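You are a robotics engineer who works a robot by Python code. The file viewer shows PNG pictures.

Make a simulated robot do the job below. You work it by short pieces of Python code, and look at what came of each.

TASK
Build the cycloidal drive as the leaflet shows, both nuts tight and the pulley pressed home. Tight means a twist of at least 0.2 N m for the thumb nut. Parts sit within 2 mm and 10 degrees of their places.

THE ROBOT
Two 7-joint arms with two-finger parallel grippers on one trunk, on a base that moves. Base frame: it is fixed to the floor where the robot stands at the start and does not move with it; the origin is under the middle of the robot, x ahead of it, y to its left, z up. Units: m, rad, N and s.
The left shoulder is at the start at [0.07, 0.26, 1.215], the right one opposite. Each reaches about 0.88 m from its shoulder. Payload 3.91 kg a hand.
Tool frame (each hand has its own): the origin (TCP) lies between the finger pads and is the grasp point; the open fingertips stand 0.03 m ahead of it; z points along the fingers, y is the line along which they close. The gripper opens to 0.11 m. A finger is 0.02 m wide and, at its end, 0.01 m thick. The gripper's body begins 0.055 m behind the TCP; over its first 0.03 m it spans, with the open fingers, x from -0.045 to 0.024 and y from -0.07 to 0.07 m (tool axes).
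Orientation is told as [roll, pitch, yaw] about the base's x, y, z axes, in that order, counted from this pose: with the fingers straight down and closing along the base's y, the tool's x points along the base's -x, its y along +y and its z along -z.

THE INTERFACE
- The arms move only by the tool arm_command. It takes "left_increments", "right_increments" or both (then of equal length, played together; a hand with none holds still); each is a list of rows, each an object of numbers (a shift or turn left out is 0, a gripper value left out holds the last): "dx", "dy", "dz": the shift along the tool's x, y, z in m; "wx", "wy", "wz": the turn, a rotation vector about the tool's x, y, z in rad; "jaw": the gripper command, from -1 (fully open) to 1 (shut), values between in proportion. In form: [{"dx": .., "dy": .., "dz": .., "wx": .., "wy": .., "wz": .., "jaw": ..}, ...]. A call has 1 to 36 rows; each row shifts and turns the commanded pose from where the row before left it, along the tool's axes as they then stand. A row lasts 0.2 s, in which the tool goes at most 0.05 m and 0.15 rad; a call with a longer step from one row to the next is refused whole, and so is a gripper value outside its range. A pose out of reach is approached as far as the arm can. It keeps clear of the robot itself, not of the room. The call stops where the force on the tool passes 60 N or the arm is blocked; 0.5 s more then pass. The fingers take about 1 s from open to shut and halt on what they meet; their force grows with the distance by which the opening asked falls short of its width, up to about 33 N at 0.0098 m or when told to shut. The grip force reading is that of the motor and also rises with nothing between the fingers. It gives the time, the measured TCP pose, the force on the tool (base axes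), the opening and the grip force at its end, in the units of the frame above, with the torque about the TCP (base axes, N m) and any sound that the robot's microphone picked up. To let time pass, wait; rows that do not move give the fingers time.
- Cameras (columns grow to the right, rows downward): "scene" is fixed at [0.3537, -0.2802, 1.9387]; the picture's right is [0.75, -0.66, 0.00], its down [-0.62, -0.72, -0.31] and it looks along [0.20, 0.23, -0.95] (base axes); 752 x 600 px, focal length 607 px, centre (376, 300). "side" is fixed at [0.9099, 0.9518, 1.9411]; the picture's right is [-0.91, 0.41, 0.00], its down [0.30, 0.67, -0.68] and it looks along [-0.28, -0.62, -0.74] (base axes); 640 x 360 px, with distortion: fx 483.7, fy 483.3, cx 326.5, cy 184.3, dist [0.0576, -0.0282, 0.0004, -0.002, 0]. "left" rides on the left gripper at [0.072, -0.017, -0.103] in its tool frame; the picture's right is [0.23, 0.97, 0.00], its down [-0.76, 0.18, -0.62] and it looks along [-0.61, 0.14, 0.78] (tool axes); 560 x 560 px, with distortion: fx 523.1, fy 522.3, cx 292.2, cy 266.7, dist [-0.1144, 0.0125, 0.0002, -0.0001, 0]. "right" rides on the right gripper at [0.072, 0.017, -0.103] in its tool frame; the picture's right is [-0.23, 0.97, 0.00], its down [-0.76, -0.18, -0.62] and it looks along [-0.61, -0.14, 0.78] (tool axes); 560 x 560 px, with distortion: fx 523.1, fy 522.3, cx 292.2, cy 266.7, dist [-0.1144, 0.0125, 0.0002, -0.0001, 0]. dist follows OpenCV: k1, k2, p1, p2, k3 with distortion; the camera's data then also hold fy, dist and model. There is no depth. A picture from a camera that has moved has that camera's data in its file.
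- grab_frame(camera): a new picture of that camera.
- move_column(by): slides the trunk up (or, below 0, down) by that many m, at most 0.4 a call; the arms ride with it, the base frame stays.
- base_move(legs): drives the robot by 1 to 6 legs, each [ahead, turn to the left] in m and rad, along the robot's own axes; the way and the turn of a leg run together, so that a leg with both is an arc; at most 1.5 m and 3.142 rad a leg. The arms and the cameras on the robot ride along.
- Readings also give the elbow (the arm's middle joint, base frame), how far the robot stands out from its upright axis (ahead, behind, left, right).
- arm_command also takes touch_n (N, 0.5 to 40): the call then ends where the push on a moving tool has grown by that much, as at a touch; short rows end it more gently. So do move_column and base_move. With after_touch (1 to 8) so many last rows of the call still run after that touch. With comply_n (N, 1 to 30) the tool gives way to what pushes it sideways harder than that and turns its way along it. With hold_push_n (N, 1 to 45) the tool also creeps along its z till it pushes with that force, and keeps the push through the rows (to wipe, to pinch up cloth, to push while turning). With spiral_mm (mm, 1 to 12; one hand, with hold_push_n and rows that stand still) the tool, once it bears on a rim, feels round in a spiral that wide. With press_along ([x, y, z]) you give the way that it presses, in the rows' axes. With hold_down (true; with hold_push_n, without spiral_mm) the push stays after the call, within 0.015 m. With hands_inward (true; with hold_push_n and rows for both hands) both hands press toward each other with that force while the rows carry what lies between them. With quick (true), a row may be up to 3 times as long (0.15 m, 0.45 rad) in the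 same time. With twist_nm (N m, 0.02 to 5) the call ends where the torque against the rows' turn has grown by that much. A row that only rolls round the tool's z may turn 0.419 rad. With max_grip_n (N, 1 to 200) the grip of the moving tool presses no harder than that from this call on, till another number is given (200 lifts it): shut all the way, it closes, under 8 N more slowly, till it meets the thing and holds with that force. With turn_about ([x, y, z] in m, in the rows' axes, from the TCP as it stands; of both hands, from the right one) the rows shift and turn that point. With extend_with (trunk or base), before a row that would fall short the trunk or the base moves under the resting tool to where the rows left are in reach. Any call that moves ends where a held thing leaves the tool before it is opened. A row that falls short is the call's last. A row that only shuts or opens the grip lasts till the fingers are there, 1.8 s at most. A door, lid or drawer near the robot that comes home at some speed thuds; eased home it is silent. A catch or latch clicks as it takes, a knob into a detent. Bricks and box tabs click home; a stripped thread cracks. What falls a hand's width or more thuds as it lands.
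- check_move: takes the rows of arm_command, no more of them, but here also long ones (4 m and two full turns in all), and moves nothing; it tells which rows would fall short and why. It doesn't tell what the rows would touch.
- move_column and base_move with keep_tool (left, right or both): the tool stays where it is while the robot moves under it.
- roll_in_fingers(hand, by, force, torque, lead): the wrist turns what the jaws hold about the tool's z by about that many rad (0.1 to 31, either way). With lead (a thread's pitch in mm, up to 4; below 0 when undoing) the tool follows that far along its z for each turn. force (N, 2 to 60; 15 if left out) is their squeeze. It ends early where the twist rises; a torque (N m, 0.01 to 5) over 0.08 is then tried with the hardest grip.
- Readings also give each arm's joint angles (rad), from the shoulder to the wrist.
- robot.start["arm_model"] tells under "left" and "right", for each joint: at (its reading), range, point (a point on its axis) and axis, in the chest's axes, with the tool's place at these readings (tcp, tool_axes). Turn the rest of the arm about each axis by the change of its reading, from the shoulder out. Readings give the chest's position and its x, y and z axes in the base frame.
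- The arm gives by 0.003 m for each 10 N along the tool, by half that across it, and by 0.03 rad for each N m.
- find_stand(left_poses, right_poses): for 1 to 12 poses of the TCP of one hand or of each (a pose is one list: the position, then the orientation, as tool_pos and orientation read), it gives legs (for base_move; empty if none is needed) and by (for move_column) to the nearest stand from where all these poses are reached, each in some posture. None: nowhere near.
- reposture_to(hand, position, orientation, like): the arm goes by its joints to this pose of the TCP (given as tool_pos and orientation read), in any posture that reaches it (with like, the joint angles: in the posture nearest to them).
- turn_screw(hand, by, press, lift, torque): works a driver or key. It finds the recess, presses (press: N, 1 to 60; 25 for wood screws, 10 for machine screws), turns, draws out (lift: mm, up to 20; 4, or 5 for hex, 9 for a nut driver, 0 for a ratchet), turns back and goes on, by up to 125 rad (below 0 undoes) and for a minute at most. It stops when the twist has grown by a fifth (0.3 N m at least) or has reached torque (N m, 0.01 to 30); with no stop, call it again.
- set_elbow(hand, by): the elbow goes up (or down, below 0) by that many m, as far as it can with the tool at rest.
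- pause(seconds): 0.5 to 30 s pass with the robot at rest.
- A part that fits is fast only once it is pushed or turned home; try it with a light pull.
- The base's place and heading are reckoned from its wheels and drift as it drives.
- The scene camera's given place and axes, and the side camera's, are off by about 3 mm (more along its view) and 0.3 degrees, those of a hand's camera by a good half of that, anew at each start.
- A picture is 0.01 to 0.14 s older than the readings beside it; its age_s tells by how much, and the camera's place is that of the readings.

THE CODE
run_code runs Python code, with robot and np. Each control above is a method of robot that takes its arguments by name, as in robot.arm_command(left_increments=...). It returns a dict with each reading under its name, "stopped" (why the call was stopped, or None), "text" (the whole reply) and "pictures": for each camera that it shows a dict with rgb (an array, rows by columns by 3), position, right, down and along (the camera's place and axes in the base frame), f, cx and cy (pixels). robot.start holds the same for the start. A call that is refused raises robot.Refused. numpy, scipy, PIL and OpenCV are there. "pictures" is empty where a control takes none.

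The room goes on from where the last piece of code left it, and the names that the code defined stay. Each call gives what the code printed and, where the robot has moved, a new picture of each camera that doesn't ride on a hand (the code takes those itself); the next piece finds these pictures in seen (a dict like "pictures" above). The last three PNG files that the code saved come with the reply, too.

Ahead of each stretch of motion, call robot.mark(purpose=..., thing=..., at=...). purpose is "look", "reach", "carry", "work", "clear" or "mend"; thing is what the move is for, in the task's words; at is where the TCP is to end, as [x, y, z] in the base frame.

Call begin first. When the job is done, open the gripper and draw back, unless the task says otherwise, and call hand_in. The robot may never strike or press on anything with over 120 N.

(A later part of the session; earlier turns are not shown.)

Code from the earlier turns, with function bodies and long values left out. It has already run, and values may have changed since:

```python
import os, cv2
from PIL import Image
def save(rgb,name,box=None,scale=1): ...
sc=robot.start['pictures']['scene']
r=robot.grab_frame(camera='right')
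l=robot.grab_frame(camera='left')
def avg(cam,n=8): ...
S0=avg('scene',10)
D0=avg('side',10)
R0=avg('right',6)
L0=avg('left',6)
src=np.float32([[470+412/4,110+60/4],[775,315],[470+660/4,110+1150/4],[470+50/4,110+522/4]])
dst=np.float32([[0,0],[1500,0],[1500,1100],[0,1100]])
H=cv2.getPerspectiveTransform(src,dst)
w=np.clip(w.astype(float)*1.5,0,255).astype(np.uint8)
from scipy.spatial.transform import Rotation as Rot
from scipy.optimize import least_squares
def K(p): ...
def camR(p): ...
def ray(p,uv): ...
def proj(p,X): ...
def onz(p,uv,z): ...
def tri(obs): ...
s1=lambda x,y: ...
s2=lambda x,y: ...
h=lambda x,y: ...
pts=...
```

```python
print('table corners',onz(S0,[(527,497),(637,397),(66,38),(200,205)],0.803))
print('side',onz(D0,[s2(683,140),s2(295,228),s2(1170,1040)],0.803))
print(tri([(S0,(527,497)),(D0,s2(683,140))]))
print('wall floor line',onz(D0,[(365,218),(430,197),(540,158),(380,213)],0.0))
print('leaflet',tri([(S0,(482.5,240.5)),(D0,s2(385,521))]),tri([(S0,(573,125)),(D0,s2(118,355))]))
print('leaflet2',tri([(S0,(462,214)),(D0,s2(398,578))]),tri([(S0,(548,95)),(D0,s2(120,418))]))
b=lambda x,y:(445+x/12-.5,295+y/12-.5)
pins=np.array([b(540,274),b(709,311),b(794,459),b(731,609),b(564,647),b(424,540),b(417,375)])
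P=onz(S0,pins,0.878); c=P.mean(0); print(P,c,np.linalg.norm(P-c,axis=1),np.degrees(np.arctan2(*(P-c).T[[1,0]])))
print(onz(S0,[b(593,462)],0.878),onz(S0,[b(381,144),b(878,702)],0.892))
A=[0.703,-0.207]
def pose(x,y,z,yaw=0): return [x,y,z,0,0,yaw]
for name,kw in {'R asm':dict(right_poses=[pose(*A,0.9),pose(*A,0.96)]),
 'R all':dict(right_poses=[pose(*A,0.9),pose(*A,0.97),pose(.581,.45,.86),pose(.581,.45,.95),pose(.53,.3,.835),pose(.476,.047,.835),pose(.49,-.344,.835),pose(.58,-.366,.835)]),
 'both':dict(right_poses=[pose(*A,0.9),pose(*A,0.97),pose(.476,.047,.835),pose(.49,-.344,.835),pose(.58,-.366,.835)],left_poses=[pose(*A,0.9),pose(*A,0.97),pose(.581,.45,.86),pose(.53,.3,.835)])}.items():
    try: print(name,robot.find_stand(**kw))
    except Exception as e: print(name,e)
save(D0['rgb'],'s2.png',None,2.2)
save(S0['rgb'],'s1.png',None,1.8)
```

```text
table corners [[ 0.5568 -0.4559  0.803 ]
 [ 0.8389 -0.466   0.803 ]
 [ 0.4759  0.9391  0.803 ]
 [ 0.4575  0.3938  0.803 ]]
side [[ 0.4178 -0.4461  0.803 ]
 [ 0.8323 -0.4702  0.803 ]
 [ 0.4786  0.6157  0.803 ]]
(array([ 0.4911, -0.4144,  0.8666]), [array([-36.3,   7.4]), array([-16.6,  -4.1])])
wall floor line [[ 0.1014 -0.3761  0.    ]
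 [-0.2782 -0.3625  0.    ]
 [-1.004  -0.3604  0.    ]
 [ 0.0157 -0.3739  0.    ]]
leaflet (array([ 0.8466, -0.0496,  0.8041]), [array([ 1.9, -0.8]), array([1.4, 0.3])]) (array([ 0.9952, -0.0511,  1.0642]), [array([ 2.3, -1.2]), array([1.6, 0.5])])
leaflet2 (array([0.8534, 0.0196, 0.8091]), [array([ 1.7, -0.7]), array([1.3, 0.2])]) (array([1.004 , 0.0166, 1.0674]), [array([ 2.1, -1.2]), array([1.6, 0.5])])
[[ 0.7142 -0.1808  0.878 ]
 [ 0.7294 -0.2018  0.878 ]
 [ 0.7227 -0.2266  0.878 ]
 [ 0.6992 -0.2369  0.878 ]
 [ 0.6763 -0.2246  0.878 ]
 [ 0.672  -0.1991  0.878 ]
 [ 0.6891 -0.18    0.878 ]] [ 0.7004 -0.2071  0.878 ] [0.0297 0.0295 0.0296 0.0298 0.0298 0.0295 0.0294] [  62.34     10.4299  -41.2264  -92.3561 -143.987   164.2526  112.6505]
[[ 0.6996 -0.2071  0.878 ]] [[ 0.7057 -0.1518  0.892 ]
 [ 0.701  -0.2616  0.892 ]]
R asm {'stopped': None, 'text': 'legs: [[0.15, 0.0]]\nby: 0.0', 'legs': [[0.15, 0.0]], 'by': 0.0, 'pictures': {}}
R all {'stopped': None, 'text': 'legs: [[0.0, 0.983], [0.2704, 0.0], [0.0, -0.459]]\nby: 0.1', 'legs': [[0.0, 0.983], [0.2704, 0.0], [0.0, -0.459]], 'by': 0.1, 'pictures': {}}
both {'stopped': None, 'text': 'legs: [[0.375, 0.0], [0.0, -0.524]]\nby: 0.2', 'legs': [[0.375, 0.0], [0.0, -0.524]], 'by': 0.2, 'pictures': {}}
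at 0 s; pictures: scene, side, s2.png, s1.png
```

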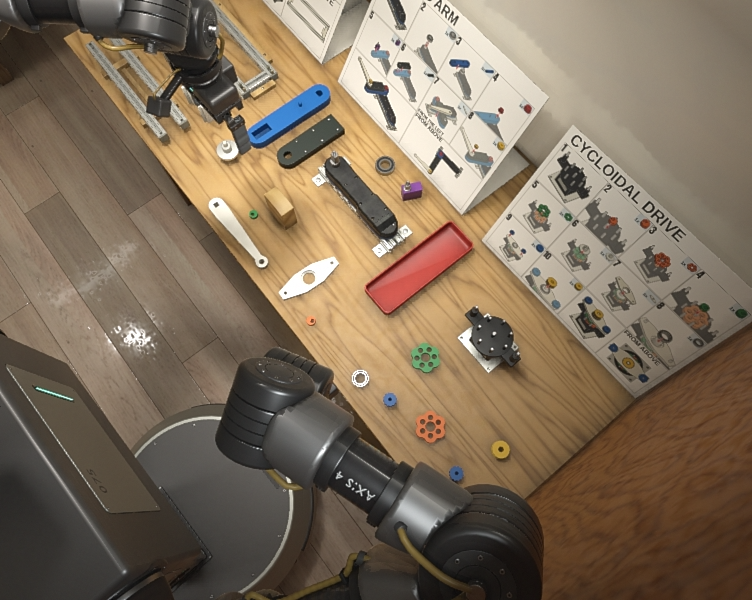

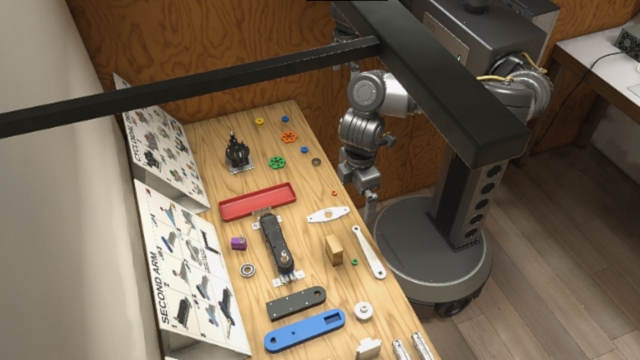

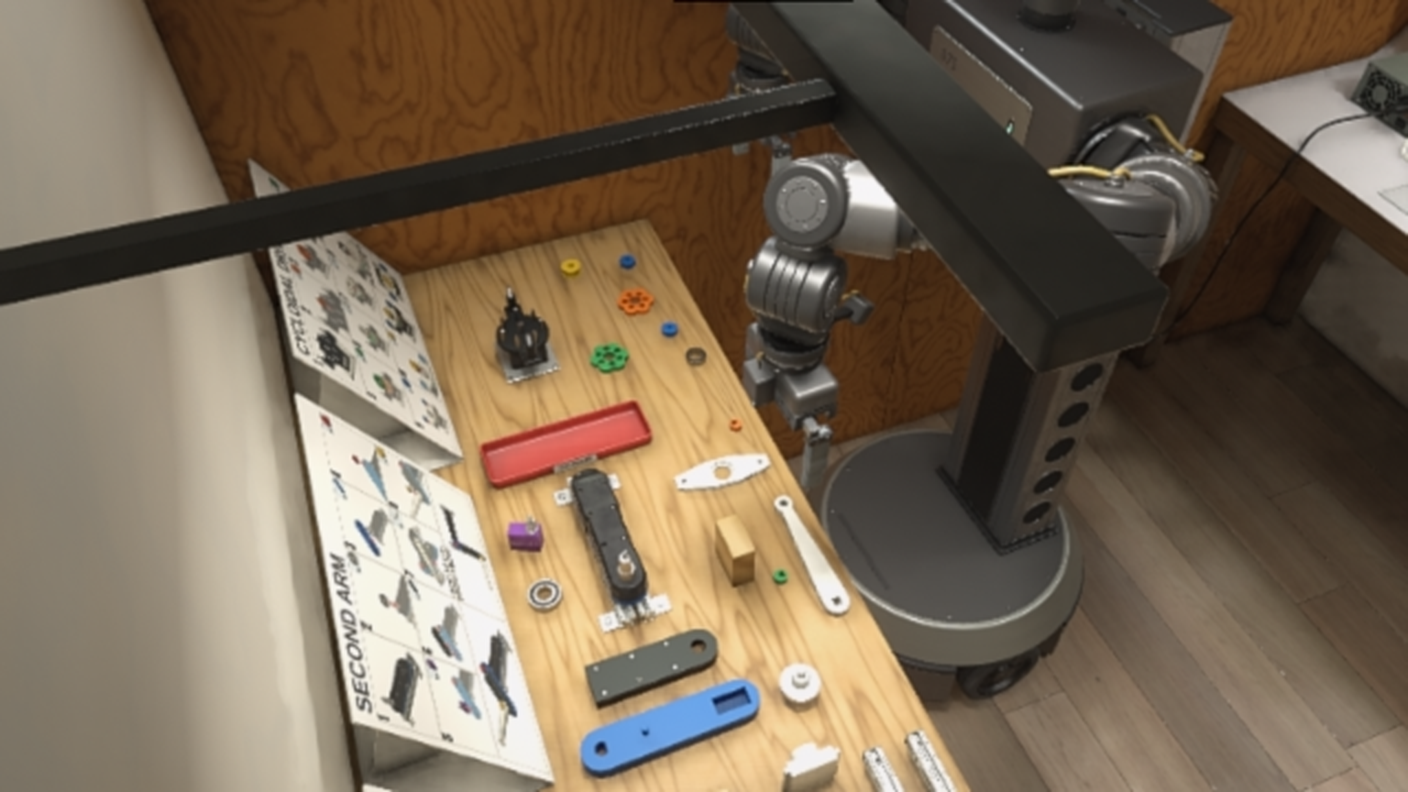

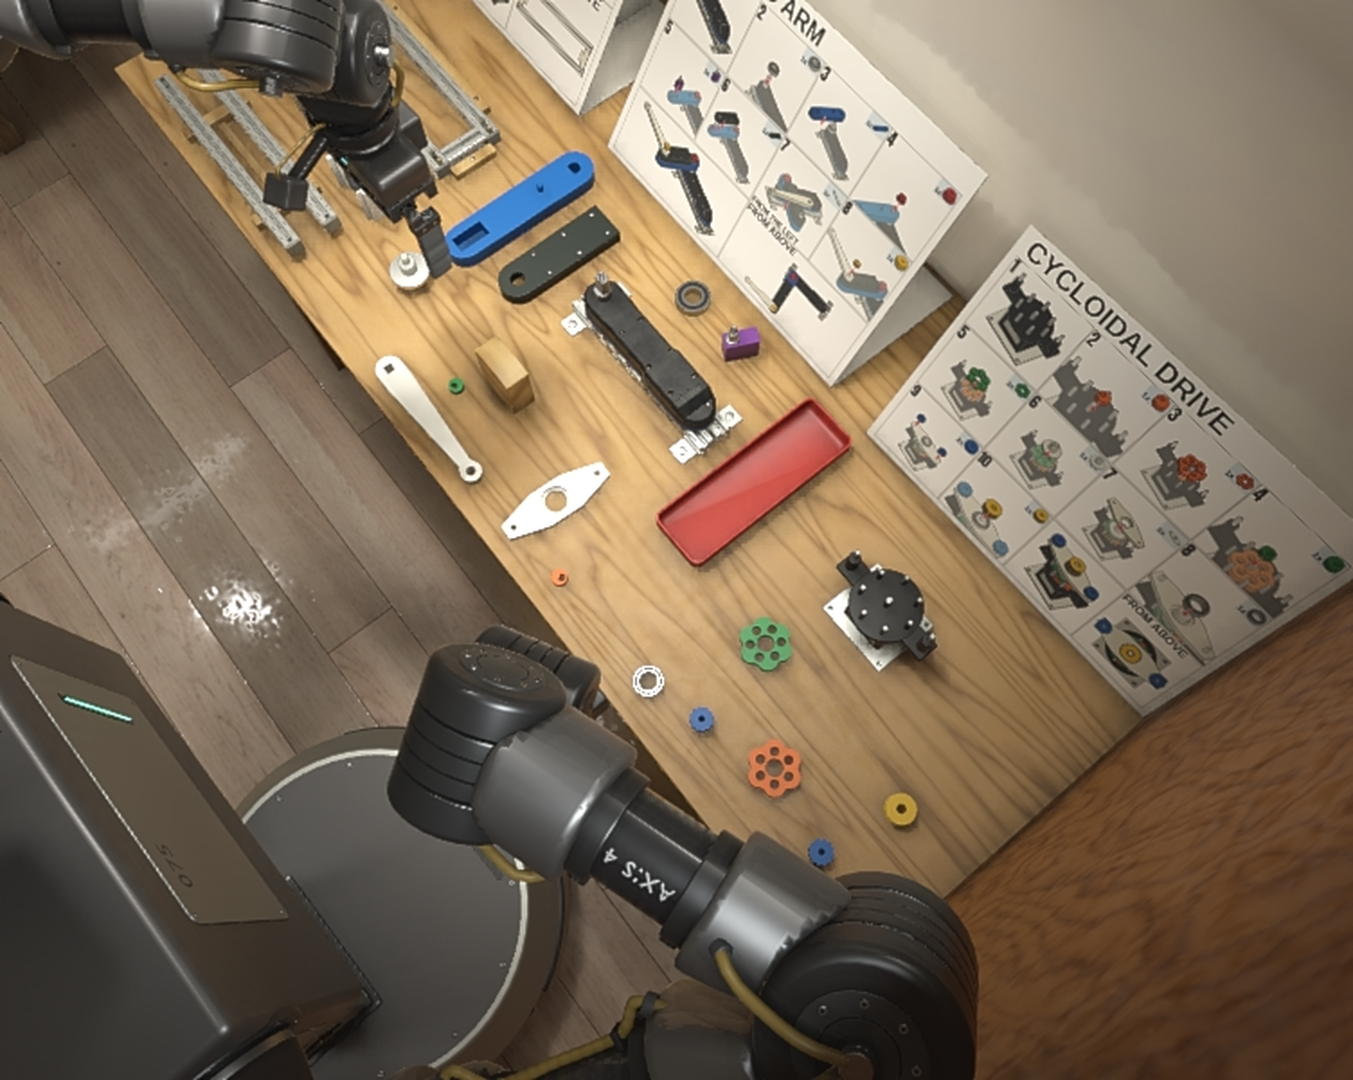

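```python
print('wall floor line',onz(D0,[(850/2.2,441/2.2),(950/2.2,411/2.2),(1160/2.2,362/2.2)],0.0))
AM=robot.start['arm_model']
def fk(hand,q,allpts=False):
    m=AM[hand]; R=np.eye(3); t=np.zeros(3); pts=[]
    for i in range(7):
        a=np.array(m['axis'][i]); a=a/np.linalg.norm(a); p=np.array(m['point'][i])
        pts.append(R@p+t)
        Ri=Rot.from_rotvec(a*(q[i]-m['at'][i])).as_matrix()
        t=R@(p-Ri@p)+t; R=R@Ri
    tcp=R@np.array(m['tcp'])+t; ax=R@np.array(m['tool_axes']).T
    return (tcp,ax,np.array(pts)) if allpts else (tcp,ax)
R_DOWN=np.diag([-1.,1,-1])
def Rori(o): return Rot.from_euler('xyz',o).as_matrix()@R_DOWN
def Rz(a): return Rot.from_euler('z',a).as_matrix()
def ik(hand,pos,Rt,stand,q0,wrap=False):
    x,y,hd,cz=stand; Rb=Rz(hd); o=np.array([x,y,cz])
    pl=Rb.T@(np.array(pos)-o); Rl=Rb.T@Rt
    rg=np.array(AM[hand]['range']).copy()
    if wrap: rg[6]=[-9,9]
    def f(q):
        t,a=fk(hand,q)
        return np.r_[(t-pl)*10,Rot.from_matrix(a@Rl.T).as_rotvec(),0.003*(q-q0)[:6]]
    s=least_squares(f,np.clip(q0,rg[:,0]+.011,rg[:,1]-.011),bounds=(rg[:,0]+.01,rg[:,1]-.01),max_nfev=60)
    t,a,pts=fk(hand,s.x,True)
    return s.x,np.linalg.norm(s.fun[:6]),pts@Rb.T+o
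qR=np.array(AM['right']['at'])
print(fk('right',np.zeros(7),True))
T={'asm':(.70,-.207,.90),'asmup':(.70,-.207,.98),'ocam':(.476,.047,.835),'gcam':(.53,.30,.835),'fl':(.581,.45,.86),'flup':(.581,.45,.95),'br':(.53,.12,.835),'od':(.513,-.253,.835),'gd':(.594,-.152,.835),'n2':(.49,-.344,.835),'pul':(.58,-.366,.835)}
for stand in [(0.15,0.225,0.524,1.315),(0.15,0.225,0.524,1.215),(0.2,0.25,0.35,1.215)]:
    print(stand)
    for k,p in T.items():
        q,e,pts=ik('right',p,Rori([0,0,0]),stand,qR,True)
        print(k,np.round(q,2),round(e,3),'elbow',np.round(pts[3],2))
```

```text
wall floor line [[-0.0554 -0.4354  0.    ]
 [-0.3265 -0.4208  0.    ]
 [-0.9044 -0.3477 -0.    ]]
(array([ 0.07  , -0.26  , -0.8779]), array([[-1.    , -0.0003,  0.0004],
       [-0.0003,  1.    ,  0.0001],
       [-0.0004,  0.0001, -1.    ]]), array([[ 0.0698, -0.1879,  0.0001],
       [ 0.0698, -0.2602,  0.0001],
       [ 0.0698, -0.2602, -0.1134],
       [ 0.1009, -0.2602, -0.3783],
       [ 0.0699, -0.2601, -0.6104],
       [ 0.0699, -0.2601, -0.6879],
       [ 0.07  , -0.2601, -0.7429]]))
(0.15, 0.225, 0.524, 1.315)
asm [ 1.46  1.64 -2.06  1.7  -0.97 -0.07 -4.15] 0.0 elbow [ 0.53 -0.29  1.3 ]
asmup [ 1.61  1.74 -1.86  1.8  -1.33 -0.06 -4.14] 0.0 elbow [ 0.5  -0.31  1.31]
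ocam [ 0.92  0.95 -1.98  2.39 -1.11 -0.92 -2.9 ] 0.0 elbow [ 0.65 -0.12  1.16]
gcam [ 1.25  0.29 -1.98  1.91 -1.19 -0.46 -2.59] 0.0 elbow [0.68 0.14 1.18]
fl [ 1.31  0.01 -1.86  1.34 -1.23 -0.19 -2.85] 0.0 elbow [0.64 0.24 1.21]
flup [ 1.54  0.02 -1.9   1.55 -1.24 -0.02 -2.66] 0.0 elbow [0.66 0.24 1.29]
br [ 1.09  0.78 -1.96  2.24 -1.17 -0.71 -2.81] 0.0 elbow [ 0.68 -0.05  1.17]
od [ 1.7   2.07 -2.54  1.92 -0.76 -0.32 -4.45] 0.0 elbow [ 0.37 -0.34  1.27]
gd [ 1.23  1.58 -2.25  1.99 -0.59 -0.35 -3.97] 0.0 elbow [ 0.54 -0.29  1.29]
n2 [ 1.7   2.21 -2.44  1.67 -0.81 -0.15 -4.75] 0.0 elbow [ 0.32 -0.34  1.26]
pul [ 1.54  1.86 -2.54  1.46 -0.58  0.1  -4.54] 0.0 elbow [ 0.45 -0.33  1.29]
(0.15, 0.225, 0.524, 1.215)
asm [ 1.64  1.76 -1.8   1.82 -1.41 -0.05 -4.13] 0.0 elbow [ 0.49 -0.31  1.21]
asmup [ 0.92  1.82 -1.    1.89 -1.46  0.12 -4.07] 0.0 elbow [ 0.49 -0.31  1.27]
ocam [ 1.63  0.92 -2.56  2.5  -0.8  -0.42 -2.92] 0.311 elbow [ 0.7 -0.1  1.2]
gcam [ 1.43  0.29 -1.86  2.15 -1.37 -0.3  -2.34] 0.0 elbow [0.7  0.15 1.15]
fl [ 1.56  0.02 -1.89  1.56 -1.25 -0.01 -2.65] 0.0 elbow [0.66 0.24 1.2 ]
flup [ 1.72  0.05 -1.8   1.66 -1.34  0.13 -2.58] 0.0 elbow [0.66 0.23 1.27]
br [ 1.71  0.55 -2.56  2.5  -0.82 -0.57 -2.54] 0.031 elbow [0.72 0.04 1.24]
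od [ 1.55  2.21 -2.06  2.13 -1.12 -0.25 -4.33] 0.0 elbow [ 0.32 -0.34  1.21]
gd [ 1.54  1.82 -2.06  2.2  -1.13 -0.29 -3.87] 0.0 elbow [ 0.47 -0.32  1.2 ]
n2 [ 1.21  2.21 -2.08  1.89 -0.75 -0.02 -4.58] 0.0 elbow [ 0.33 -0.34  1.27]
pul [ 1.57  2.09 -2.01  1.6  -1.13 -0.01 -4.68] 0.0 elbow [ 0.37 -0.34  1.2 ]
(0.2, 0.25, 0.35, 1.215)
asm [ 1.64  1.61 -1.82  1.89 -1.4  -0.06 -4.09] 0.0 elbow [ 0.5  -0.32  1.21]
asmup [ 2.39  1.41 -2.56  1.74 -1.46  0.19 -4.09] 0.494 elbow [ 0.55 -0.29  1.25]
ocam [ 1.61  0.69 -2.56  2.5  -0.77 -0.4  -2.88] 0.357 elbow [ 0.72 -0.08  1.2 ]
gcam [ 1.42  0.08 -1.88  2.17 -1.39 -0.3  -2.28] 0.0 elbow [0.71 0.16 1.15]
fl [ 1.56 -0.18 -1.9   1.57 -1.25 -0.01 -2.61] 0.0 elbow [0.67 0.25 1.2 ]
flup [ 1.73 -0.15 -1.78  1.67 -1.32  0.14 -2.54] 0.0 elbow [0.67 0.24 1.27]
br [ 1.7   0.31 -2.56  2.5  -0.77 -0.55 -2.5 ] 0.072 elbow [0.73 0.06 1.24]
od [ 1.59  2.08 -2.08  2.17 -1.16 -0.28 -4.33] 0.0 elbow [ 0.32 -0.35  1.2 ]
gd [ 1.49  1.66 -2.03  2.25 -1.13 -0.32 -3.85] 0.0 elbow [ 0.48 -0.33  1.2 ]
n2 [ 1.5   2.18 -2.02  1.9  -1.08 -0.12 -4.67] 0.0 elbow [ 0.29 -0.34  1.21]
pul [ 1.49  1.94 -1.98  1.66 -1.08 -0.01 -4.65] 0.0 elbow [ 0.37 -0.35  1.21]
at 0 s; pictures: none, as the robot has not moved
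```

```python
import time
RG=np.array(AM['right']['range'])
def rod(a,t):
    Kx=np.array([[0,-a[2],a[1]],[a[2],0,-a[0]],[-a[1],a[0],0]]); return np.eye(3)+np.sin(t)*Kx+(1-np.cos(t))*Kx@Kx
AX={hn:[np.array(a)/np.linalg.norm(a) for a in AM[hn]['axis']] for hn in AM}
PT={hn:np.array(AM[hn]['point']) for hn in AM}
def fkJ(hand,q):
    m=AM[hand]; R=np.eye(3); t=np.zeros(3); pts=[]; axs=[]
    for i in range(7):
        a=AX[hand][i]; p=PT[hand][i]
        pts.append(R@p+t); axs.append(R@a)
        Ri=rod(a,q[i]-m['at'][i]); t=R@(p-Ri@p)+t; R=R@Ri
    tcp=R@np.array(m['tcp'])+t; ax=R@np.array(m['tool_axes']).T
    pts=np.array(pts); axs=np.array(axs)
    J=np.r_[np.cross(axs,tcp-pts).T,axs.T]
    return tcp,ax,pts,J
def ik2(hand,pos,Rt,stand,q0,n=40):
    x,y,hd,cz=stand; Rb=Rz(hd); o=np.array([x,y,cz])
    pl=Rb.T@(np.array(pos)-o); Rl=Rb.T@Rt; q=np.array(q0,float)
    rg=np.array(AM[hand]['range']); mid=rg.mean(1); half=(rg[:,1]-rg[:,0])/2
    for it in range(n):
        t,a,pts,J=fkJ(hand,q)
        e=np.r_[pl-t,cv2.Rodrigues(Rl@a.T)[0].ravel()]
        Jp=J.T@np.linalg.inv(J@J.T+1e-4*np.eye(6))
        u=(q-mid)/half; g=-u**5/half; g[6]=0
        dq=Jp@e+(np.eye(7)-Jp@J)@g*(0.5 if it<n-5 else 0)
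        q+=dq*min(1,0.3/max(1e-9,np.abs(dq).max()))
    marg=np.min((half-np.abs(q-mid))[:6])
    return q,np.linalg.norm(e),marg,pts@Rb.T+o
t0=time.time(); res=[]
qn=np.array([1.4,1.0,-2.0,1.8,-1.1,-0.2,-3.])
for x in (0.10,0.15,0.2):
 for y in (0.12,0.17,0.22):
  for hd in (0.2,0.4,0.6):
   for cz in (1.315,1.365):
    st=(x,y,hd,cz); m=[]; ey=[]
    for k in ('asm','asmup','ocam','fl','n2','pul','br'):
        q,e,mg,pts=ik2('right',T[k],Rori([0,0,0]),st,qn,20)
        m.append(mg if e<1e-3 else -1); ey.append(pts[3,1])
    res.append((min(m),st,np.round(m,2),round(min(ey),3)))
res.sort(key=lambda r:-r[0])
for r in res[:20]: print(r)
print(time.time()-t0)
```

```text
(np.float64(0.35411028574382986), (0.1, 0.22, 0.6, 1.365), array([0.72, 0.43, 0.35, 0.37, 0.5 , 0.57, 0.49]), np.float64(-0.275))
(np.float64(0.3201805203136161), (0.1, 0.17, 0.6, 1.365), array([0.66, 0.38, 0.37, 0.32, 0.54, 0.61, 0.44]), np.float64(-0.32))
(np.float64(0.2975606830539328), (0.15, 0.17, 0.6, 1.365), array([0.74, 0.45, 0.3 , 0.32, 0.51, 0.56, 0.4 ]), np.float64(-0.333))
(np.float64(0.27977455892564906), (0.15, 0.22, 0.6, 1.365), array([0.72, 0.5 , 0.28, 0.36, 0.46, 0.52, 0.4 ]), np.float64(-0.293))
(np.float64(0.24624840570268391), (0.2, 0.17, 0.6, 1.365), array([0.62, 0.46, 0.25, 0.28, 0.48, 0.51, 0.36]), np.float64(-0.345))
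(np.float64(0.2293748059281593), (0.2, 0.22, 0.6, 1.365), array([0.67, 0.57, 0.23, 0.34, 0.44, 0.47, 0.32]), np.float64(-0.305))
(np.float64(0.20112818106288421), (0.1, 0.17, 0.6, 1.315), array([0.5 , 0.2 , 0.21, 0.33, 0.35, 0.5 , 0.37]), np.float64(-0.339))
(np.float64(0.18882322509239424), (0.15, 0.22, 0.4, 1.365), array([0.57, 0.32, 0.35, 0.19, 0.61, 0.69, 0.4 ]), np.float64(-0.34))
(np.float64(0.17441790228865628), (0.2, 0.22, 0.4, 1.365), array([0.62, 0.35, 0.28, 0.17, 0.56, 0.64, 0.37]), np.float64(-0.342))
(np.float64(0.17143979191854086), (0.1, 0.22, 0.4, 1.315), array([0.4 , 0.17, 0.28, 0.21, 0.6 , 0.71, 0.37]), np.float64(-0.349))
(np.float64(0.1651529031026584), (0.15, 0.12, 0.6, 1.315), array([0.5 , 0.2 , 0.17, 0.18, 0.39, 0.5 , 0.35]), np.float64(-0.386))
(np.float64(0.16358720596462994), (0.1, 0.22, 0.4, 1.365), array([0.53, 0.32, 0.44, 0.16, 0.66, 0.72, 0.43]), np.float64(-0.335))
(np.float64(0.15559150136414757), (0.1, 0.12, 0.6, 1.315), array([0.45, 0.16, 0.25, 0.16, 0.47, 0.58, 0.37]), np.float64(-0.385))
(np.float64(0.14571600686934438), (0.15, 0.22, 0.4, 1.315), array([0.42, 0.15, 0.18, 0.21, 0.52, 0.65, 0.35]), np.float64(-0.353))
(np.float64(0.13272012325105154), (0.1, 0.22, 0.6, 1.315), array([0.54, 0.26, 0.19, 0.36, 0.13, 0.4 , 0.34]), np.float64(-0.295))
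(np.float64(0.12293577691803503), (0.2, 0.12, 0.6, 1.365), array([0.55, 0.38, 0.29, 0.12, 0.53, 0.56, 0.35]), np.float64(-0.38))
(np.float64(0.11906586661038787), (0.15, 0.17, 0.6, 1.315), array([0.56, 0.29, 0.12, 0.33, 0.18, 0.39, 0.29]), np.float64(-0.341))
(np.float64(0.11446003277566019), (0.15, 0.12, 0.6, 1.365), array([0.66, 0.38, 0.34, 0.11, 0.56, 0.6 , 0.38]), np.float64(-0.369))
(np.float64(0.1060351148475176), (0.2, 0.12, 0.6, 1.315), array([0.44, 0.28, 0.11, 0.16, 0.32, 0.41, 0.29]), np.float64(-0.389))
(np.float64(0.09554979658585605), (0.2, 0.22, 0.4, 1.315), array([0.46, 0.16, 0.1 , 0.18, 0.4 , 0.57, 0.25]), np.float64(-0.354))
3.218571662902832
at 0 s; pictures: none, as the robot has not moved
```

```python
def brief(r):
    print({k:(np.round(r[k],4).tolist() if not isinstance(r[k],(str,type(None))) else r[k]) for k in ('stopped','time_s','right_tool_pos','right_orientation','right_ft_force','right_torque','right_width','right_finger_force','right_joint angles','right_elbow') if k in r})
robot.mark(purpose='reach',thing='orange eccentric cam',at=[0.493,0.318,1.268])
r=robot.move_column(by=0.16); print(r['text'])
r=robot.base_move(legs=[[0,1.07],[0.25,0],[0,-0.45]]); print(r['text'])
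last=r
R1=avg('right',4); save(R1['rgb'],'r.png',None,1.6)
```

```text
time_s: 2.5
left_tool_pos: [0.5485, 0.3186, 1.2774]
left_orientation: [0.0, 0.002, 0.002]
left_ft_force: [0.0, -0.3, 0.0]
left_torque: [0.0, 0.0, -0.01]
left_width: 0.1101
left_finger_force: 0.0
left_joint angles: [2.166, 0.607, -2.026, 1.604, -1.466, 0.476, 2.48]
left_elbow: [0.3481, 0.4521, 1.546]
right_tool_pos: [0.361, -0.1382, 1.268]
right_orientation: [-0.001, 0.0, -0.002]
right_ft_force: [-0.6, 0.7, 0.5]
right_torque: [0.01, -0.03, 0.02]
right_width: 0.11
right_finger_force: 0.2
right_joint angles: [2.016, 0.4, -1.449, 2.37, -1.466, 0.494, -2.69]
right_elbow: [0.3924, -0.3808, 1.5332]
trunk travel left (down, up): [-0.885, 0.055]
robot x, y, heading: [-0.0002, -0.0025, -0.006]
stands out: [0.603, 0.284, 0.535, 0.448]
chest position: [0.0009, 0.0009, 1.3725]
chest axes: [[1.0, 0.0, -0.0006], [0.0, 1.0, -0.0002], [0.0006, 0.0002, 1.0]]
time_s: 9.1
left_tool_pos: [0.3748, 0.7979, 1.2767]
left_orientation: [0.001, 0.001, 0.625]
left_ft_force: [0.2, -0.1, -1.2]
left_torque: [0.0, -0.02, 0.0]
left_width: 0.1101
left_finger_force: 0.0
left_joint angles: [2.164, 0.607, -2.025, 1.604, -1.468, 0.475, 2.48]
left_elbow: [0.1314, 0.7917, 1.544]
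right_tool_pos: [0.4898, 0.3212, 1.2676]
right_orientation: [-0.001, 0.0, 0.626]
right_ft_force: [-0.3, -1.6, 0.9]
right_torque: [0.02, 0.0, 0.01]
right_width: 0.11
right_finger_force: 0.1
right_joint angles: [2.016, 0.4, -1.447, 2.37, -1.466, 0.496, -2.69]
right_elbow: [0.6559, 0.1414, 1.5296]
trunk travel left (down, up): [-0.883, 0.057]
robot x, y, heading: [0.1181, 0.2232, 0.633]
stands out: [0.602, 0.284, 0.535, 0.449]
chest position: [0.1161, 0.2215, 1.3731]
chest axes: [[0.8102, 0.5861, 0.0001], [-0.5861, 0.8102, -0.0003], [-0.0002, 0.0002, 1.0]]
at 9 s; pictures: scene, side, r.png
```

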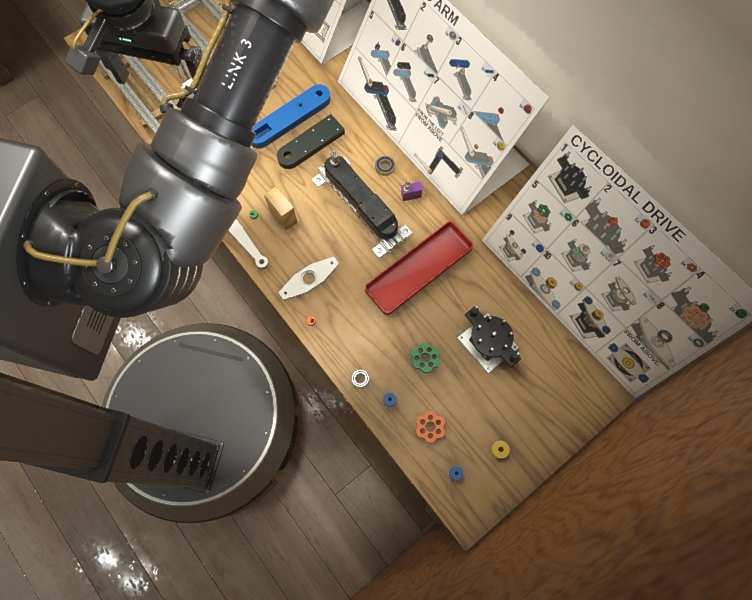

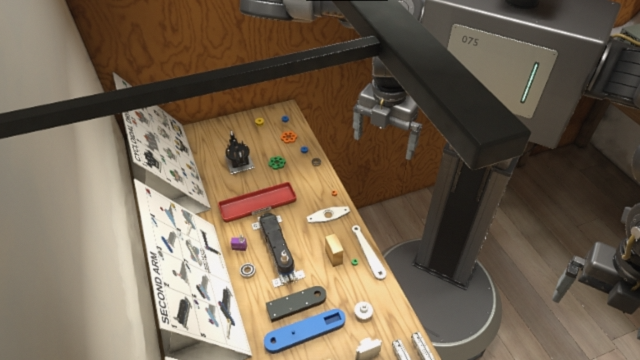

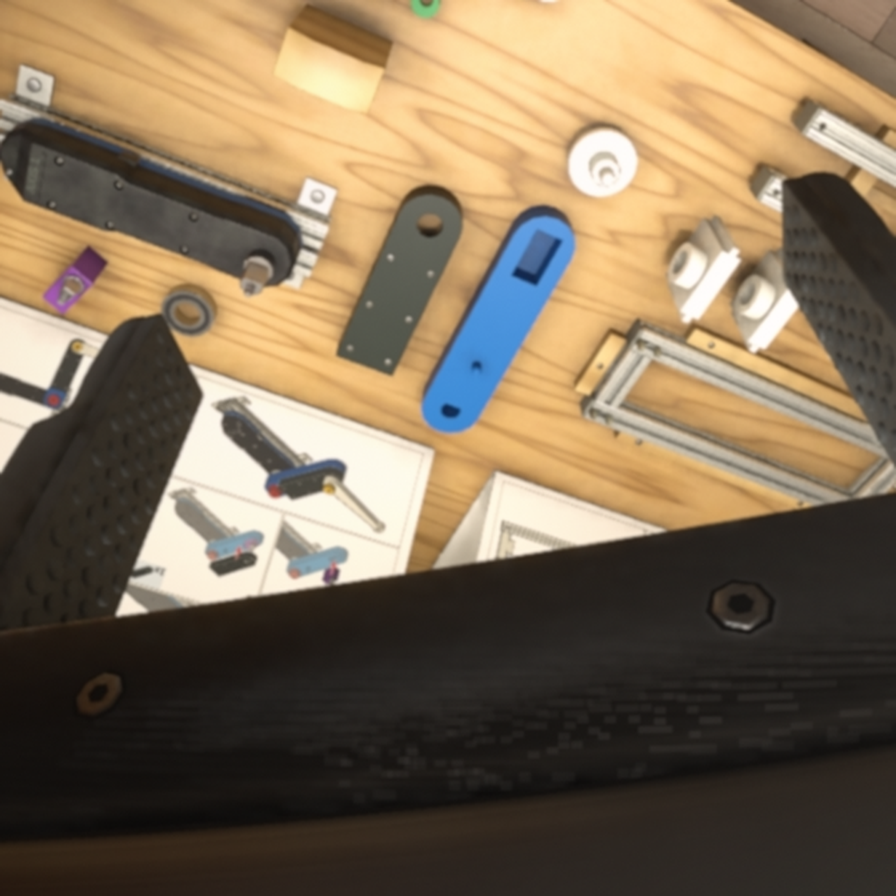

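```python
from scipy.interpolate import CubicSpline, PchipInterpolator
def jaw_of(w): return float(np.clip(1-w/0.055,-1,1))
ST={'yaw':0.626}
def cur(): return np.array(last['right_tool_pos'],float),Rori(last['right_orientation'])
def curyaw():
    y=last['right_orientation'][2]; return y+2*np.pi*round((ST['yaw']-y)/(2*np.pi))
def rows_from(poses,p0,R0_):
    rows=[]; p,Rp=p0,R0_
    for (pn,Rn,j) in poses:
        d=Rp.T@(pn-p); w=Rot.from_matrix(Rp.T@Rn).as_rotvec()
        row=dict(dx=d[0],dy=d[1],dz=d[2],wx=w[0],wy=w[1],wz=w[2]); row={k:float(v) for k,v in row.items()}
        if j is not None: row['jaw']=float(j)
        rows.append(row); p,Rp=pn,Rn
    return rows
def plan(way,yaw=None,w=None,vmax=0.04,wmax=0.135,tilt=(0,0),yaw_span=(0,1),jaw_at=0.0,nmin=2,start=None):
    """smooth path through way points (base frame); yaw in rad, unwrapped"""
    p0,R0_=cur() if start is None else start[:2]
    y0=curyaw() if start is None else start[2]
    o0=Rot.from_matrix(R0_@R_DOWN.T).as_euler('xyz')
    if yaw is None: yaw=y0
    W=np.array([p0]+[np.array(x,float) for x in way])
    s=np.r_[0,np.cumsum(np.maximum(np.linalg.norm(np.diff(W,axis=0),axis=1),1e-6))]; s/=s[-1]
    sp=PchipInterpolator(s,W)
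    u=np.linspace(0,1,801); Pp=sp(u)
    fy=np.clip((u-yaw_span[0])/(yaw_span[1]-yaw_span[0]),0,1)
    O=np.c_[o0[0]+(tilt[0]-o0[0])*fy,o0[1]+(tilt[1]-o0[1])*fy,y0+(yaw-y0)*fy]
    cost=np.maximum(np.linalg.norm(np.diff(Pp,axis=0),axis=1)/vmax,np.linalg.norm(np.diff(O,axis=0),axis=1)/wmax)+1e-9
    C=np.r_[0,np.cumsum(cost)]
    n=max(nmin,int(np.ceil(C[-1]+2)))
    while True:
        k=np.arange(n); v=np.minimum(1,np.minimum((k+1)/2.5,(n-k)/2.5))
        if v.sum()>=C[-1]: break
        n+=1
    cs=np.cumsum(v)/v.sum()*C[-1]; uu=np.interp(cs,C,u)
    poses=[]
    for x in uu:
        o=[np.interp(x,u,O[:,i]) for i in range(3)]
        poses.append((sp(x),Rori(o),jaw_of(w) if (w is not None and x>=jaw_at) else None))
    return rows_from(poses,p0,R0_),yaw
LOG=[]
def cmd(rows,**kw):
    global last
    r=robot.arm_command(right_increments=rows,**kw); last=r; LOG.append(r); return r
def go(way,yaw=None,check=True,show=True,kw={},**k):
    rows,yaw=plan(way,yaw,**k)
    for i in range(0,len(rows),36):
        part=rows[i:i+36]
        if check:
            c=robot.check_move(right_increments=part)
            if show: print('check:',c['text'][:300])
        r=cmd(part,**kw)
        if r['stopped']: break
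    ST['yaw']=yaw
    if show: brief(r); print('err mm',np.round((np.array(r['right_tool_pos'])-way[-1])*1e3,2),'rows',len(rows))
    return r
rows,_=plan([[0.476,0.10,1.02],[0.476,0.0475,0.885]],np.radians(-100),w=0.036)
print(len(rows)); c=robot.check_move(right_increments=rows); print(c)
```

```text
20
{'stopped': None, 'text': 'right hand would fall short: row 3, 4, 5, 6, 7, 8, 9, 10, 11, 13 (row 3: joint 4 at its end (1 is at the shoulder); short by 0.007 m and 0.035 rad; another posture of the arm reaches the last pose; with extend_with the robot looks for a place from which the rows are in reach)', 'right hand would fall short': 'row 3, 4, 5, 6, 7, 8, 9, 10, 11, 13 (row 3: joint 4 at its end (1 is at the shoulder); short by 0.007 m and 0.035 rad; another posture of the arm reaches the last pose; with extend_with the robot looks for a place from which the rows are in reach)', 'pictures': {}}
at 9 s; pictures: scene, side
```

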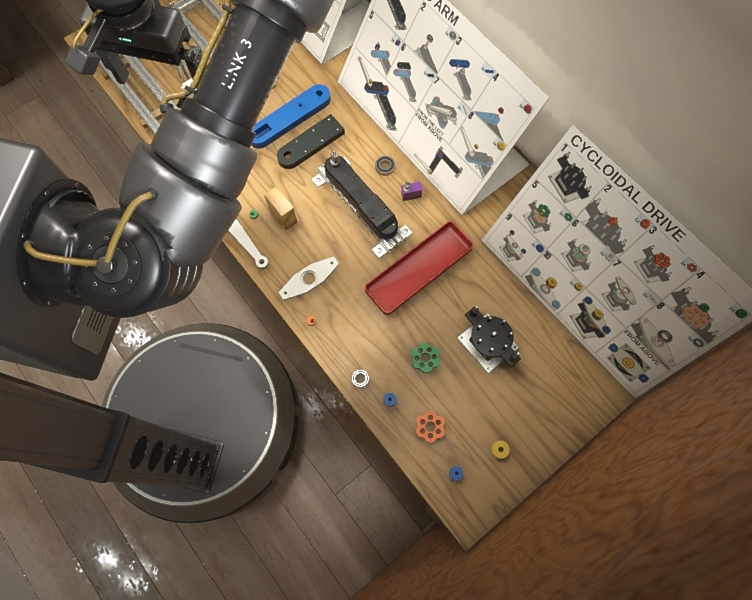

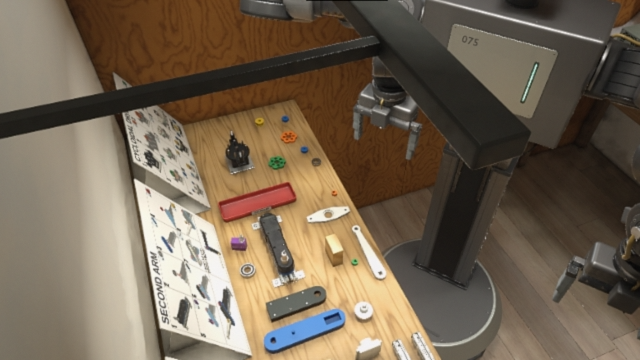

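```python
way=[[0.565,0.21,1.12],[0.55,0.09,0.97],[0.476,0.0475,0.885]]
rows,_=plan(way,np.radians(-100),w=0.036)
c=robot.check_move(right_increments=rows); print(len(rows),c['text'])
if 'short' not in c['text']:
    robot.mark(purpose='reach',thing='orange eccentric cam',at=way[-1])
    r=go(way,np.radians(-100),w=0.036,check=False)
    R2=avg('right',6); save(R2['rgb'],'r.png',None,2)
```

```text
20 every row is in reach
{'stopped': None, 'time_s': 13.6, 'right_tool_pos': [0.4749, 0.0454, 0.8836], 'right_orientation': [-0.001, -0.006, -1.742], 'right_ft_force': [-0.2, 0.5, 0.6], 'right_torque': [0.01, 0.02, 0.01], 'right_width': 0.0363, 'right_finger_force': 0.1, 'right_joint angles': [1.028, 1.077, -2.178, 2.334, -0.78, -0.88, -1.384], 'right_elbow': [0.6444, -0.1109, 1.254]}
err mm [-1.1 -2.1 -1.4] rows 20
at 14 s; pictures: scene, side, r.png
```

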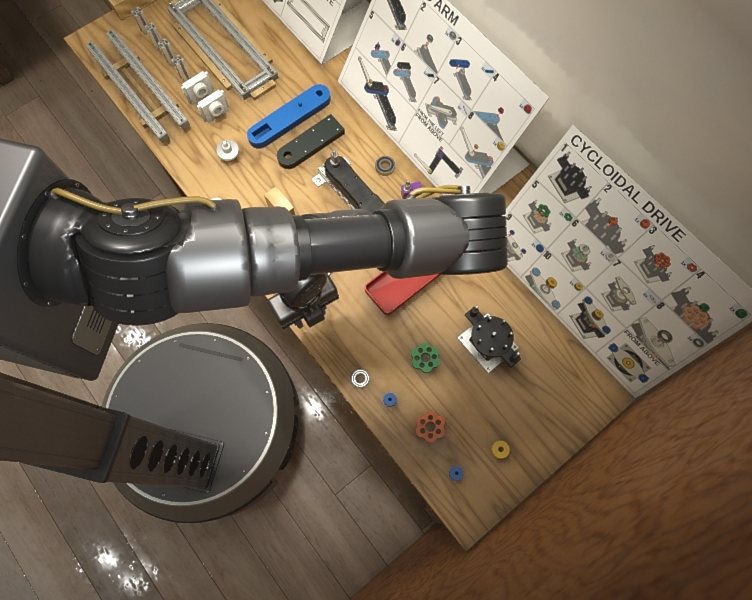

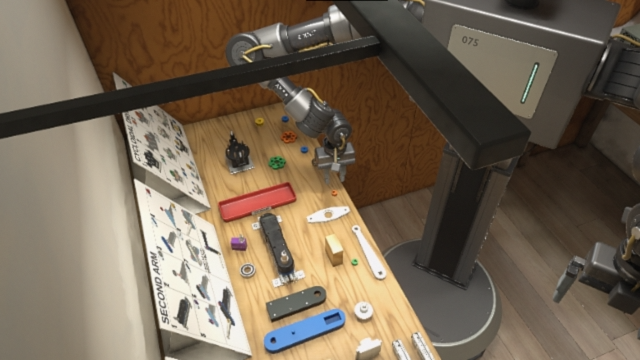

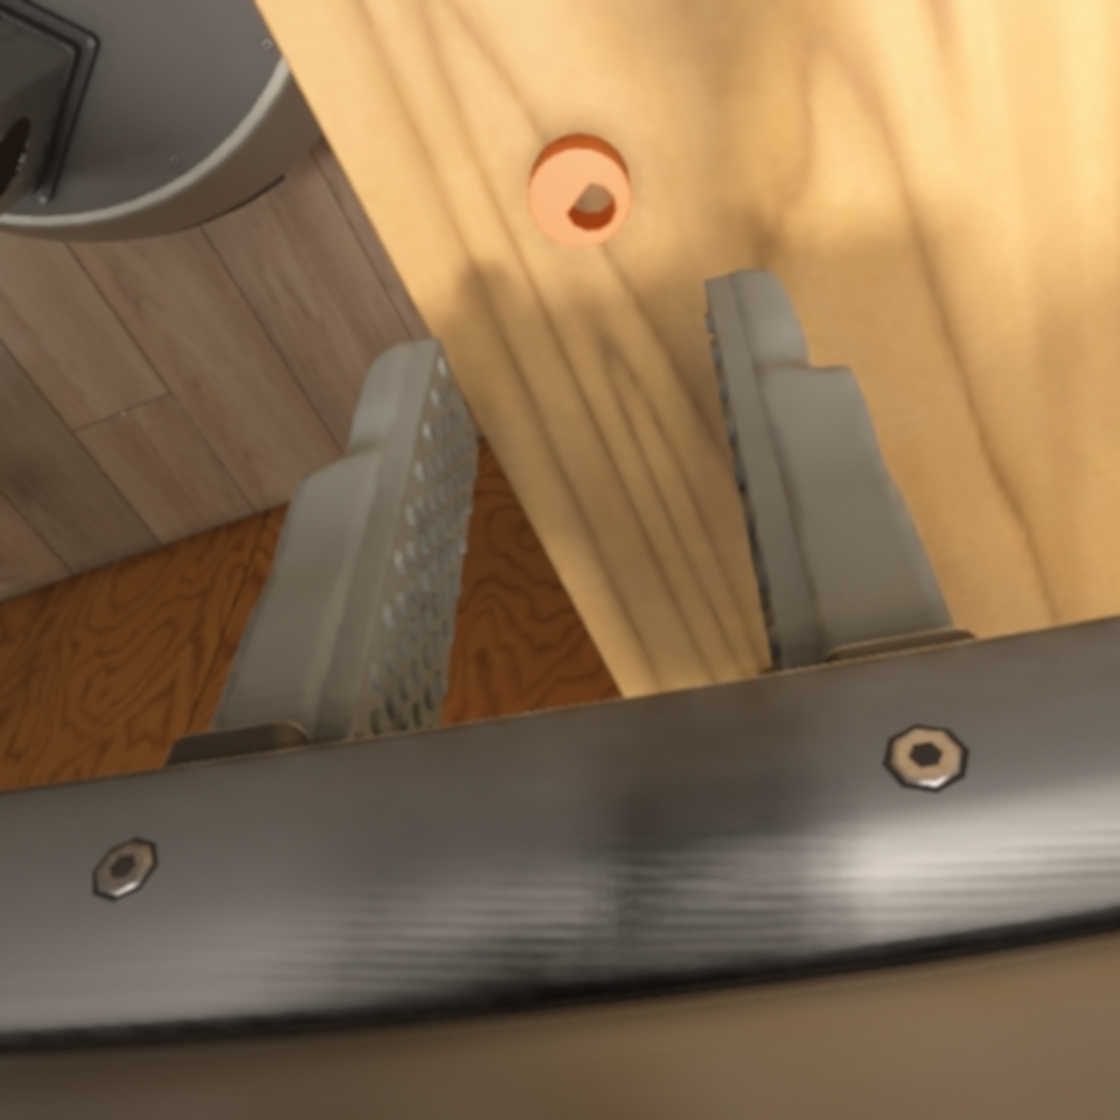

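```python
def shot(n=6):
    robot.grab_frame(camera='right')
    p=avg('right',n); p['tp']=np.array(last['right_tool_pos']); p['to']=np.array(last['right_orientation']); p['w']=last['right_width']; return p
R2['tp']=np.array(last['right_tool_pos']); R2['to']=np.array(last['right_orientation'])
def intool(p):
    Rt=Rori(p['to']); return Rt.T@(p['position']-p['tp']),Rt.T@camR(p)
print(intool(R2))
def ortho(p,c,z,half=0.02,res=0.00005):
    """top view: right = -y ... drawn with +x up, +y left"""
    n=int(2*half/res); g=(np.arange(n)-(n-1)/2)*res
    Y,X=np.meshgrid(c[1]-g,c[0]-g)
    uv=proj(p,np.c_[X.ravel(),Y.ravel(),np.full(X.size,z)]).astype(np.float32)
    return cv2.remap(p['rgb'],uv[:,0].reshape(n,n),uv[:,1].reshape(n,n),cv2.INTER_CUBIC)
def zoom(p,box,scale,curves=(),name='z.png',gamma=1.0):
    im=np.array(Image.fromarray(p['rgb']).crop(box).resize((int((box[2]-box[0])*scale),int((box[3]-box[1])*scale)),Image.BICUBIC))
    if gamma!=1: im=(255*(im/255.)**gamma).astype(np.uint8)
    cols=[(0,255,255),(255,0,255),(0,255,0),(255,0,0),(0,0,255),(255,255,0)]
    for i,cv_ in enumerate(curves):
        uv=(np.array(cv_).reshape(-1,2)-box[:2]+.5)*scale-.5
        for u in uv: cv2.circle(im,(int(round(u[0])),int(round(u[1]))),1 if len(uv)>12 else 3,cols[i%6],-1)
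    if name: Image.fromarray(im).save(name)
    return im
def t2b(p,X): return np.array(X,float).reshape(-1,3)@Rori(p['to']).T+p['tp']
w=0.0363
cs=[[x,s*w/2,0.03] for x in (-.01,.01) for s in (-1,1)]
print(proj(R2,t2b(R2,cs)))
zoom(R2,(150,110,450,260),4.5,[proj(R2,t2b(R2,cs))],'z.png')
zoom(R2,(255,60,325,130),14,[],'z2.png')
```

```text
(array([ 0.0723,  0.0171, -0.1025]), array([[-0.2298, -0.7613, -0.6064],
       [ 0.9732, -0.1791, -0.1439],
       [ 0.0009, -0.6232,  0.7821]]))
[[241.7946 222.0519]
 [360.2277 198.5649]
 [221.5624 164.632 ]
 [348.8495 137.226 ]]
at 14 s; pictures: z.png, z2.png
```

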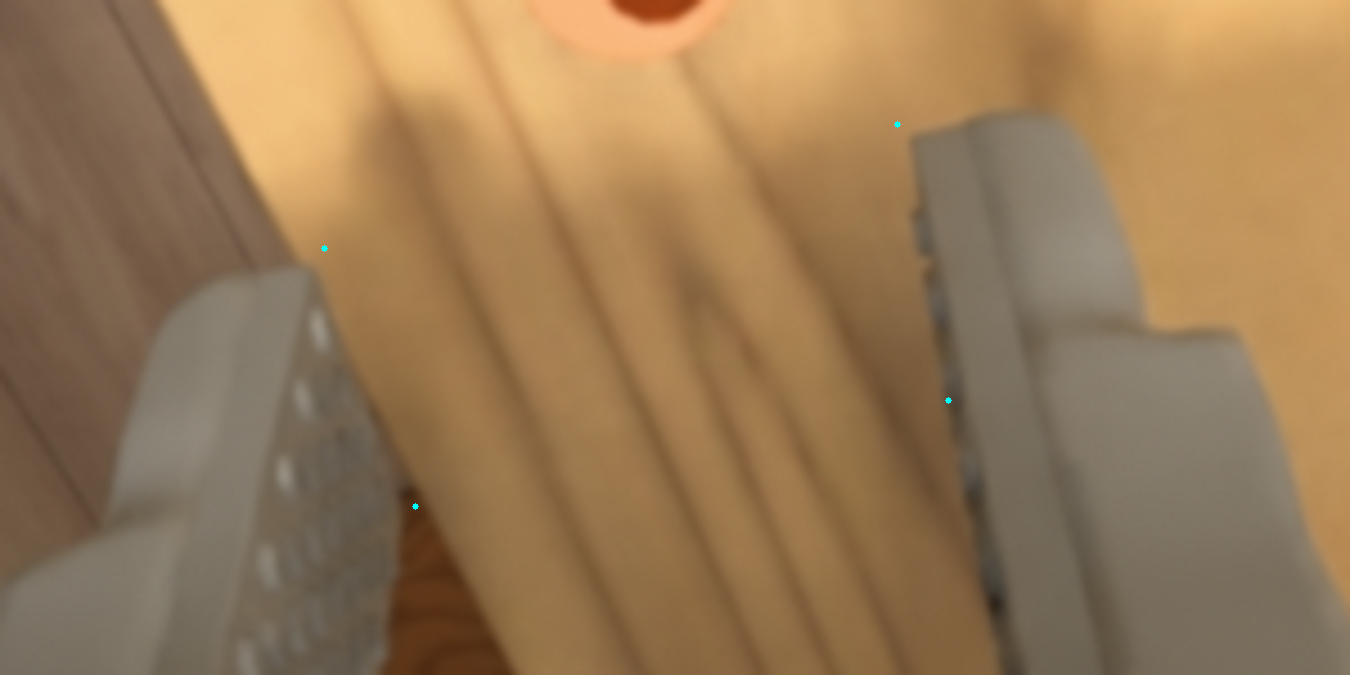

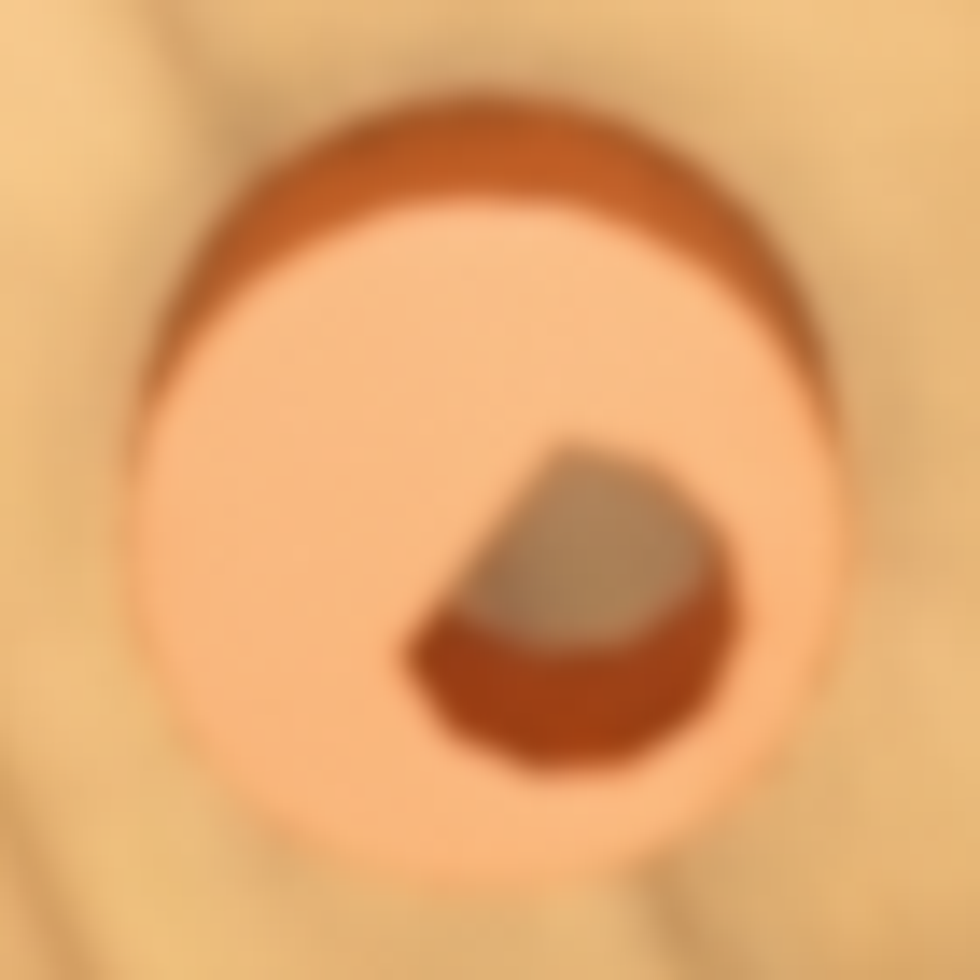

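```python
def fitc(P):
    P=np.array(P)[:,:2]; A=np.c_[2*P,np.ones(len(P))]; s=np.linalg.lstsq(A,(P**2).sum(1),rcond=None)[0]
    c=s[:2]; r=np.sqrt(s[2]+c@c); return c,r,np.std(np.linalg.norm(P-c,axis=1))
def unz(box,scale,pts): return (np.array(pts,float)+.5)/scale-.5+box[:2]
bx=np.array((255,60,325,130))
top=unz(bx,14,[(480,197),(300,255),(165,400),(128,560),(190,760),(350,868),(520,893),(720,820),(840,650),(845,490),(760,310),(620,215)])
hole=unz(bx,14,[(660,462),(725,535),(745,620),(710,712),(630,772),(540,778),(450,735)])
flat=unz(bx,14,[(398,655),(567,435)])
bot=unz(bx,14,[(480,92),(300,150),(660,140)])
for z in (0.806,0.808,0.810,0.812):
    c,rr,sd=fitc(onz(R2,top,z)); ch,rh,_=fitc(onz(R2,hole,z)); F=onz(R2,flat,z)
    d=F[1]-F[0]
    print(z,c,rr,sd,'hole',(ch-c)*1e3,rh,np.degrees(np.arctan2(*(c-ch)[::-1])),'flat dir',np.degrees(np.arctan2(d[1],d[0])),np.linalg.norm(d))
    for t in (0.005,0.006,0.007): print('  ',t,np.linalg.norm(onz(R2,bot,z-t)[:,:2]-c,axis=1)-rr)
# R1 vs R0 / L0 consistency
print(tri([(R1,(430/1.6-.5,222/1.6-.5)),(L0,h(458,234))]))
print(tri([(R2,unz(bx,14,[(575,608)])[0]),(R0,unz(np.array((100,80,0,0)),3,[(1341,62)])[0])]))
```

```text
0.806 [0.4764 0.0515] 0.00921850672433011 0.0001086517067392682 hole [ 1.2334 -2.1378] 0.004514691951882982 119.9828383804006 flat dir 30.4317683700997 0.007214559933826324
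   0.005 [0.0011 0.0008 0.0008]
   0.006 [0.0008 0.0005 0.0005]
   0.007 [0.0004 0.0003 0.0002]
0.808 [0.4767 0.0522] 0.009115850747453653 0.00010744177682011381 hole [ 1.2197 -2.114 ] 0.0044644169857957616 119.9828383803895 flat dir 30.43176837009995 0.007134219622759157
   0.005 [0.001  0.0008 0.0008]
   0.006 [0.0007 0.0005 0.0005]
   0.007 [0.0004 0.0003 0.0002]
0.81 [0.4771 0.0529] 0.009013194770554536 0.00010623184690097172 hole [ 1.2059 -2.0902] 0.0044141420197979075 119.98283838061066 flat dir 30.431768370099803 0.007053879311692091
   0.005 [0.001  0.0008 0.0008]
   0.006 [0.0007 0.0005 0.0005]
   0.007 [0.0004 0.0002 0.0002]
0.812 [0.4774 0.0536] 0.008910538793663129 0.00010502191698183385 hole [ 1.1922 -2.0664] 0.00436386705373032 119.98283838030986 flat dir 30.431768370099885 0.0069735390006249775
   0.005 [0.001  0.0007 0.0007]
   0.006 [0.0007 0.0005 0.0004]
   0.007 [0.0004 0.0002 0.0002]
(array([0.6164, 0.3448, 0.9271]), [array([-5.9, -1.4]), array([8.8, 0.7])])
(array([0.4787, 0.0485, 0.8055]), [array([3.1, 1. ]), array([ 0.8, -1.2])])
at 14 s; pictures: none, as the robot has not moved
```

```python
robot.mark(purpose='reach',thing='orange eccentric cam',at=[0.4771,0.0529,0.833])
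r=go([[0.4771,0.0529,0.86],[0.4771,0.0529,0.839]],np.radians(-100),check=False,vmax=0.015)
R3=shot(); 
zoom(R3,(180,80,420,260),5,[proj(R3,[[0.4771+0.009*np.cos(a),0.0529+0.009*np.sin(a),0.81] for a in np.arange(0,6.28,.2)])],'z.png')
```

```text
{'stopped': None, 'time_s': 15.3, 'right_tool_pos': [0.4779, 0.0535, 0.8402], 'right_orientation': [0.0, 0.003, -1.742], 'right_ft_force': [0.1, 0.3, -0.1], 'right_torque': [0.03, 0.01, -0.02], 'right_width': 0.0363, 'right_finger_force': 0.1, 'right_joint angles': [0.913, 1.033, -2.14, 2.185, -0.621, -0.86, -1.543], 'right_elbow': [0.6369, -0.1045, 1.227]}
err mm [0.8 0.6 1.2] rows 6
at 15 s; pictures: scene, side, z.png
```

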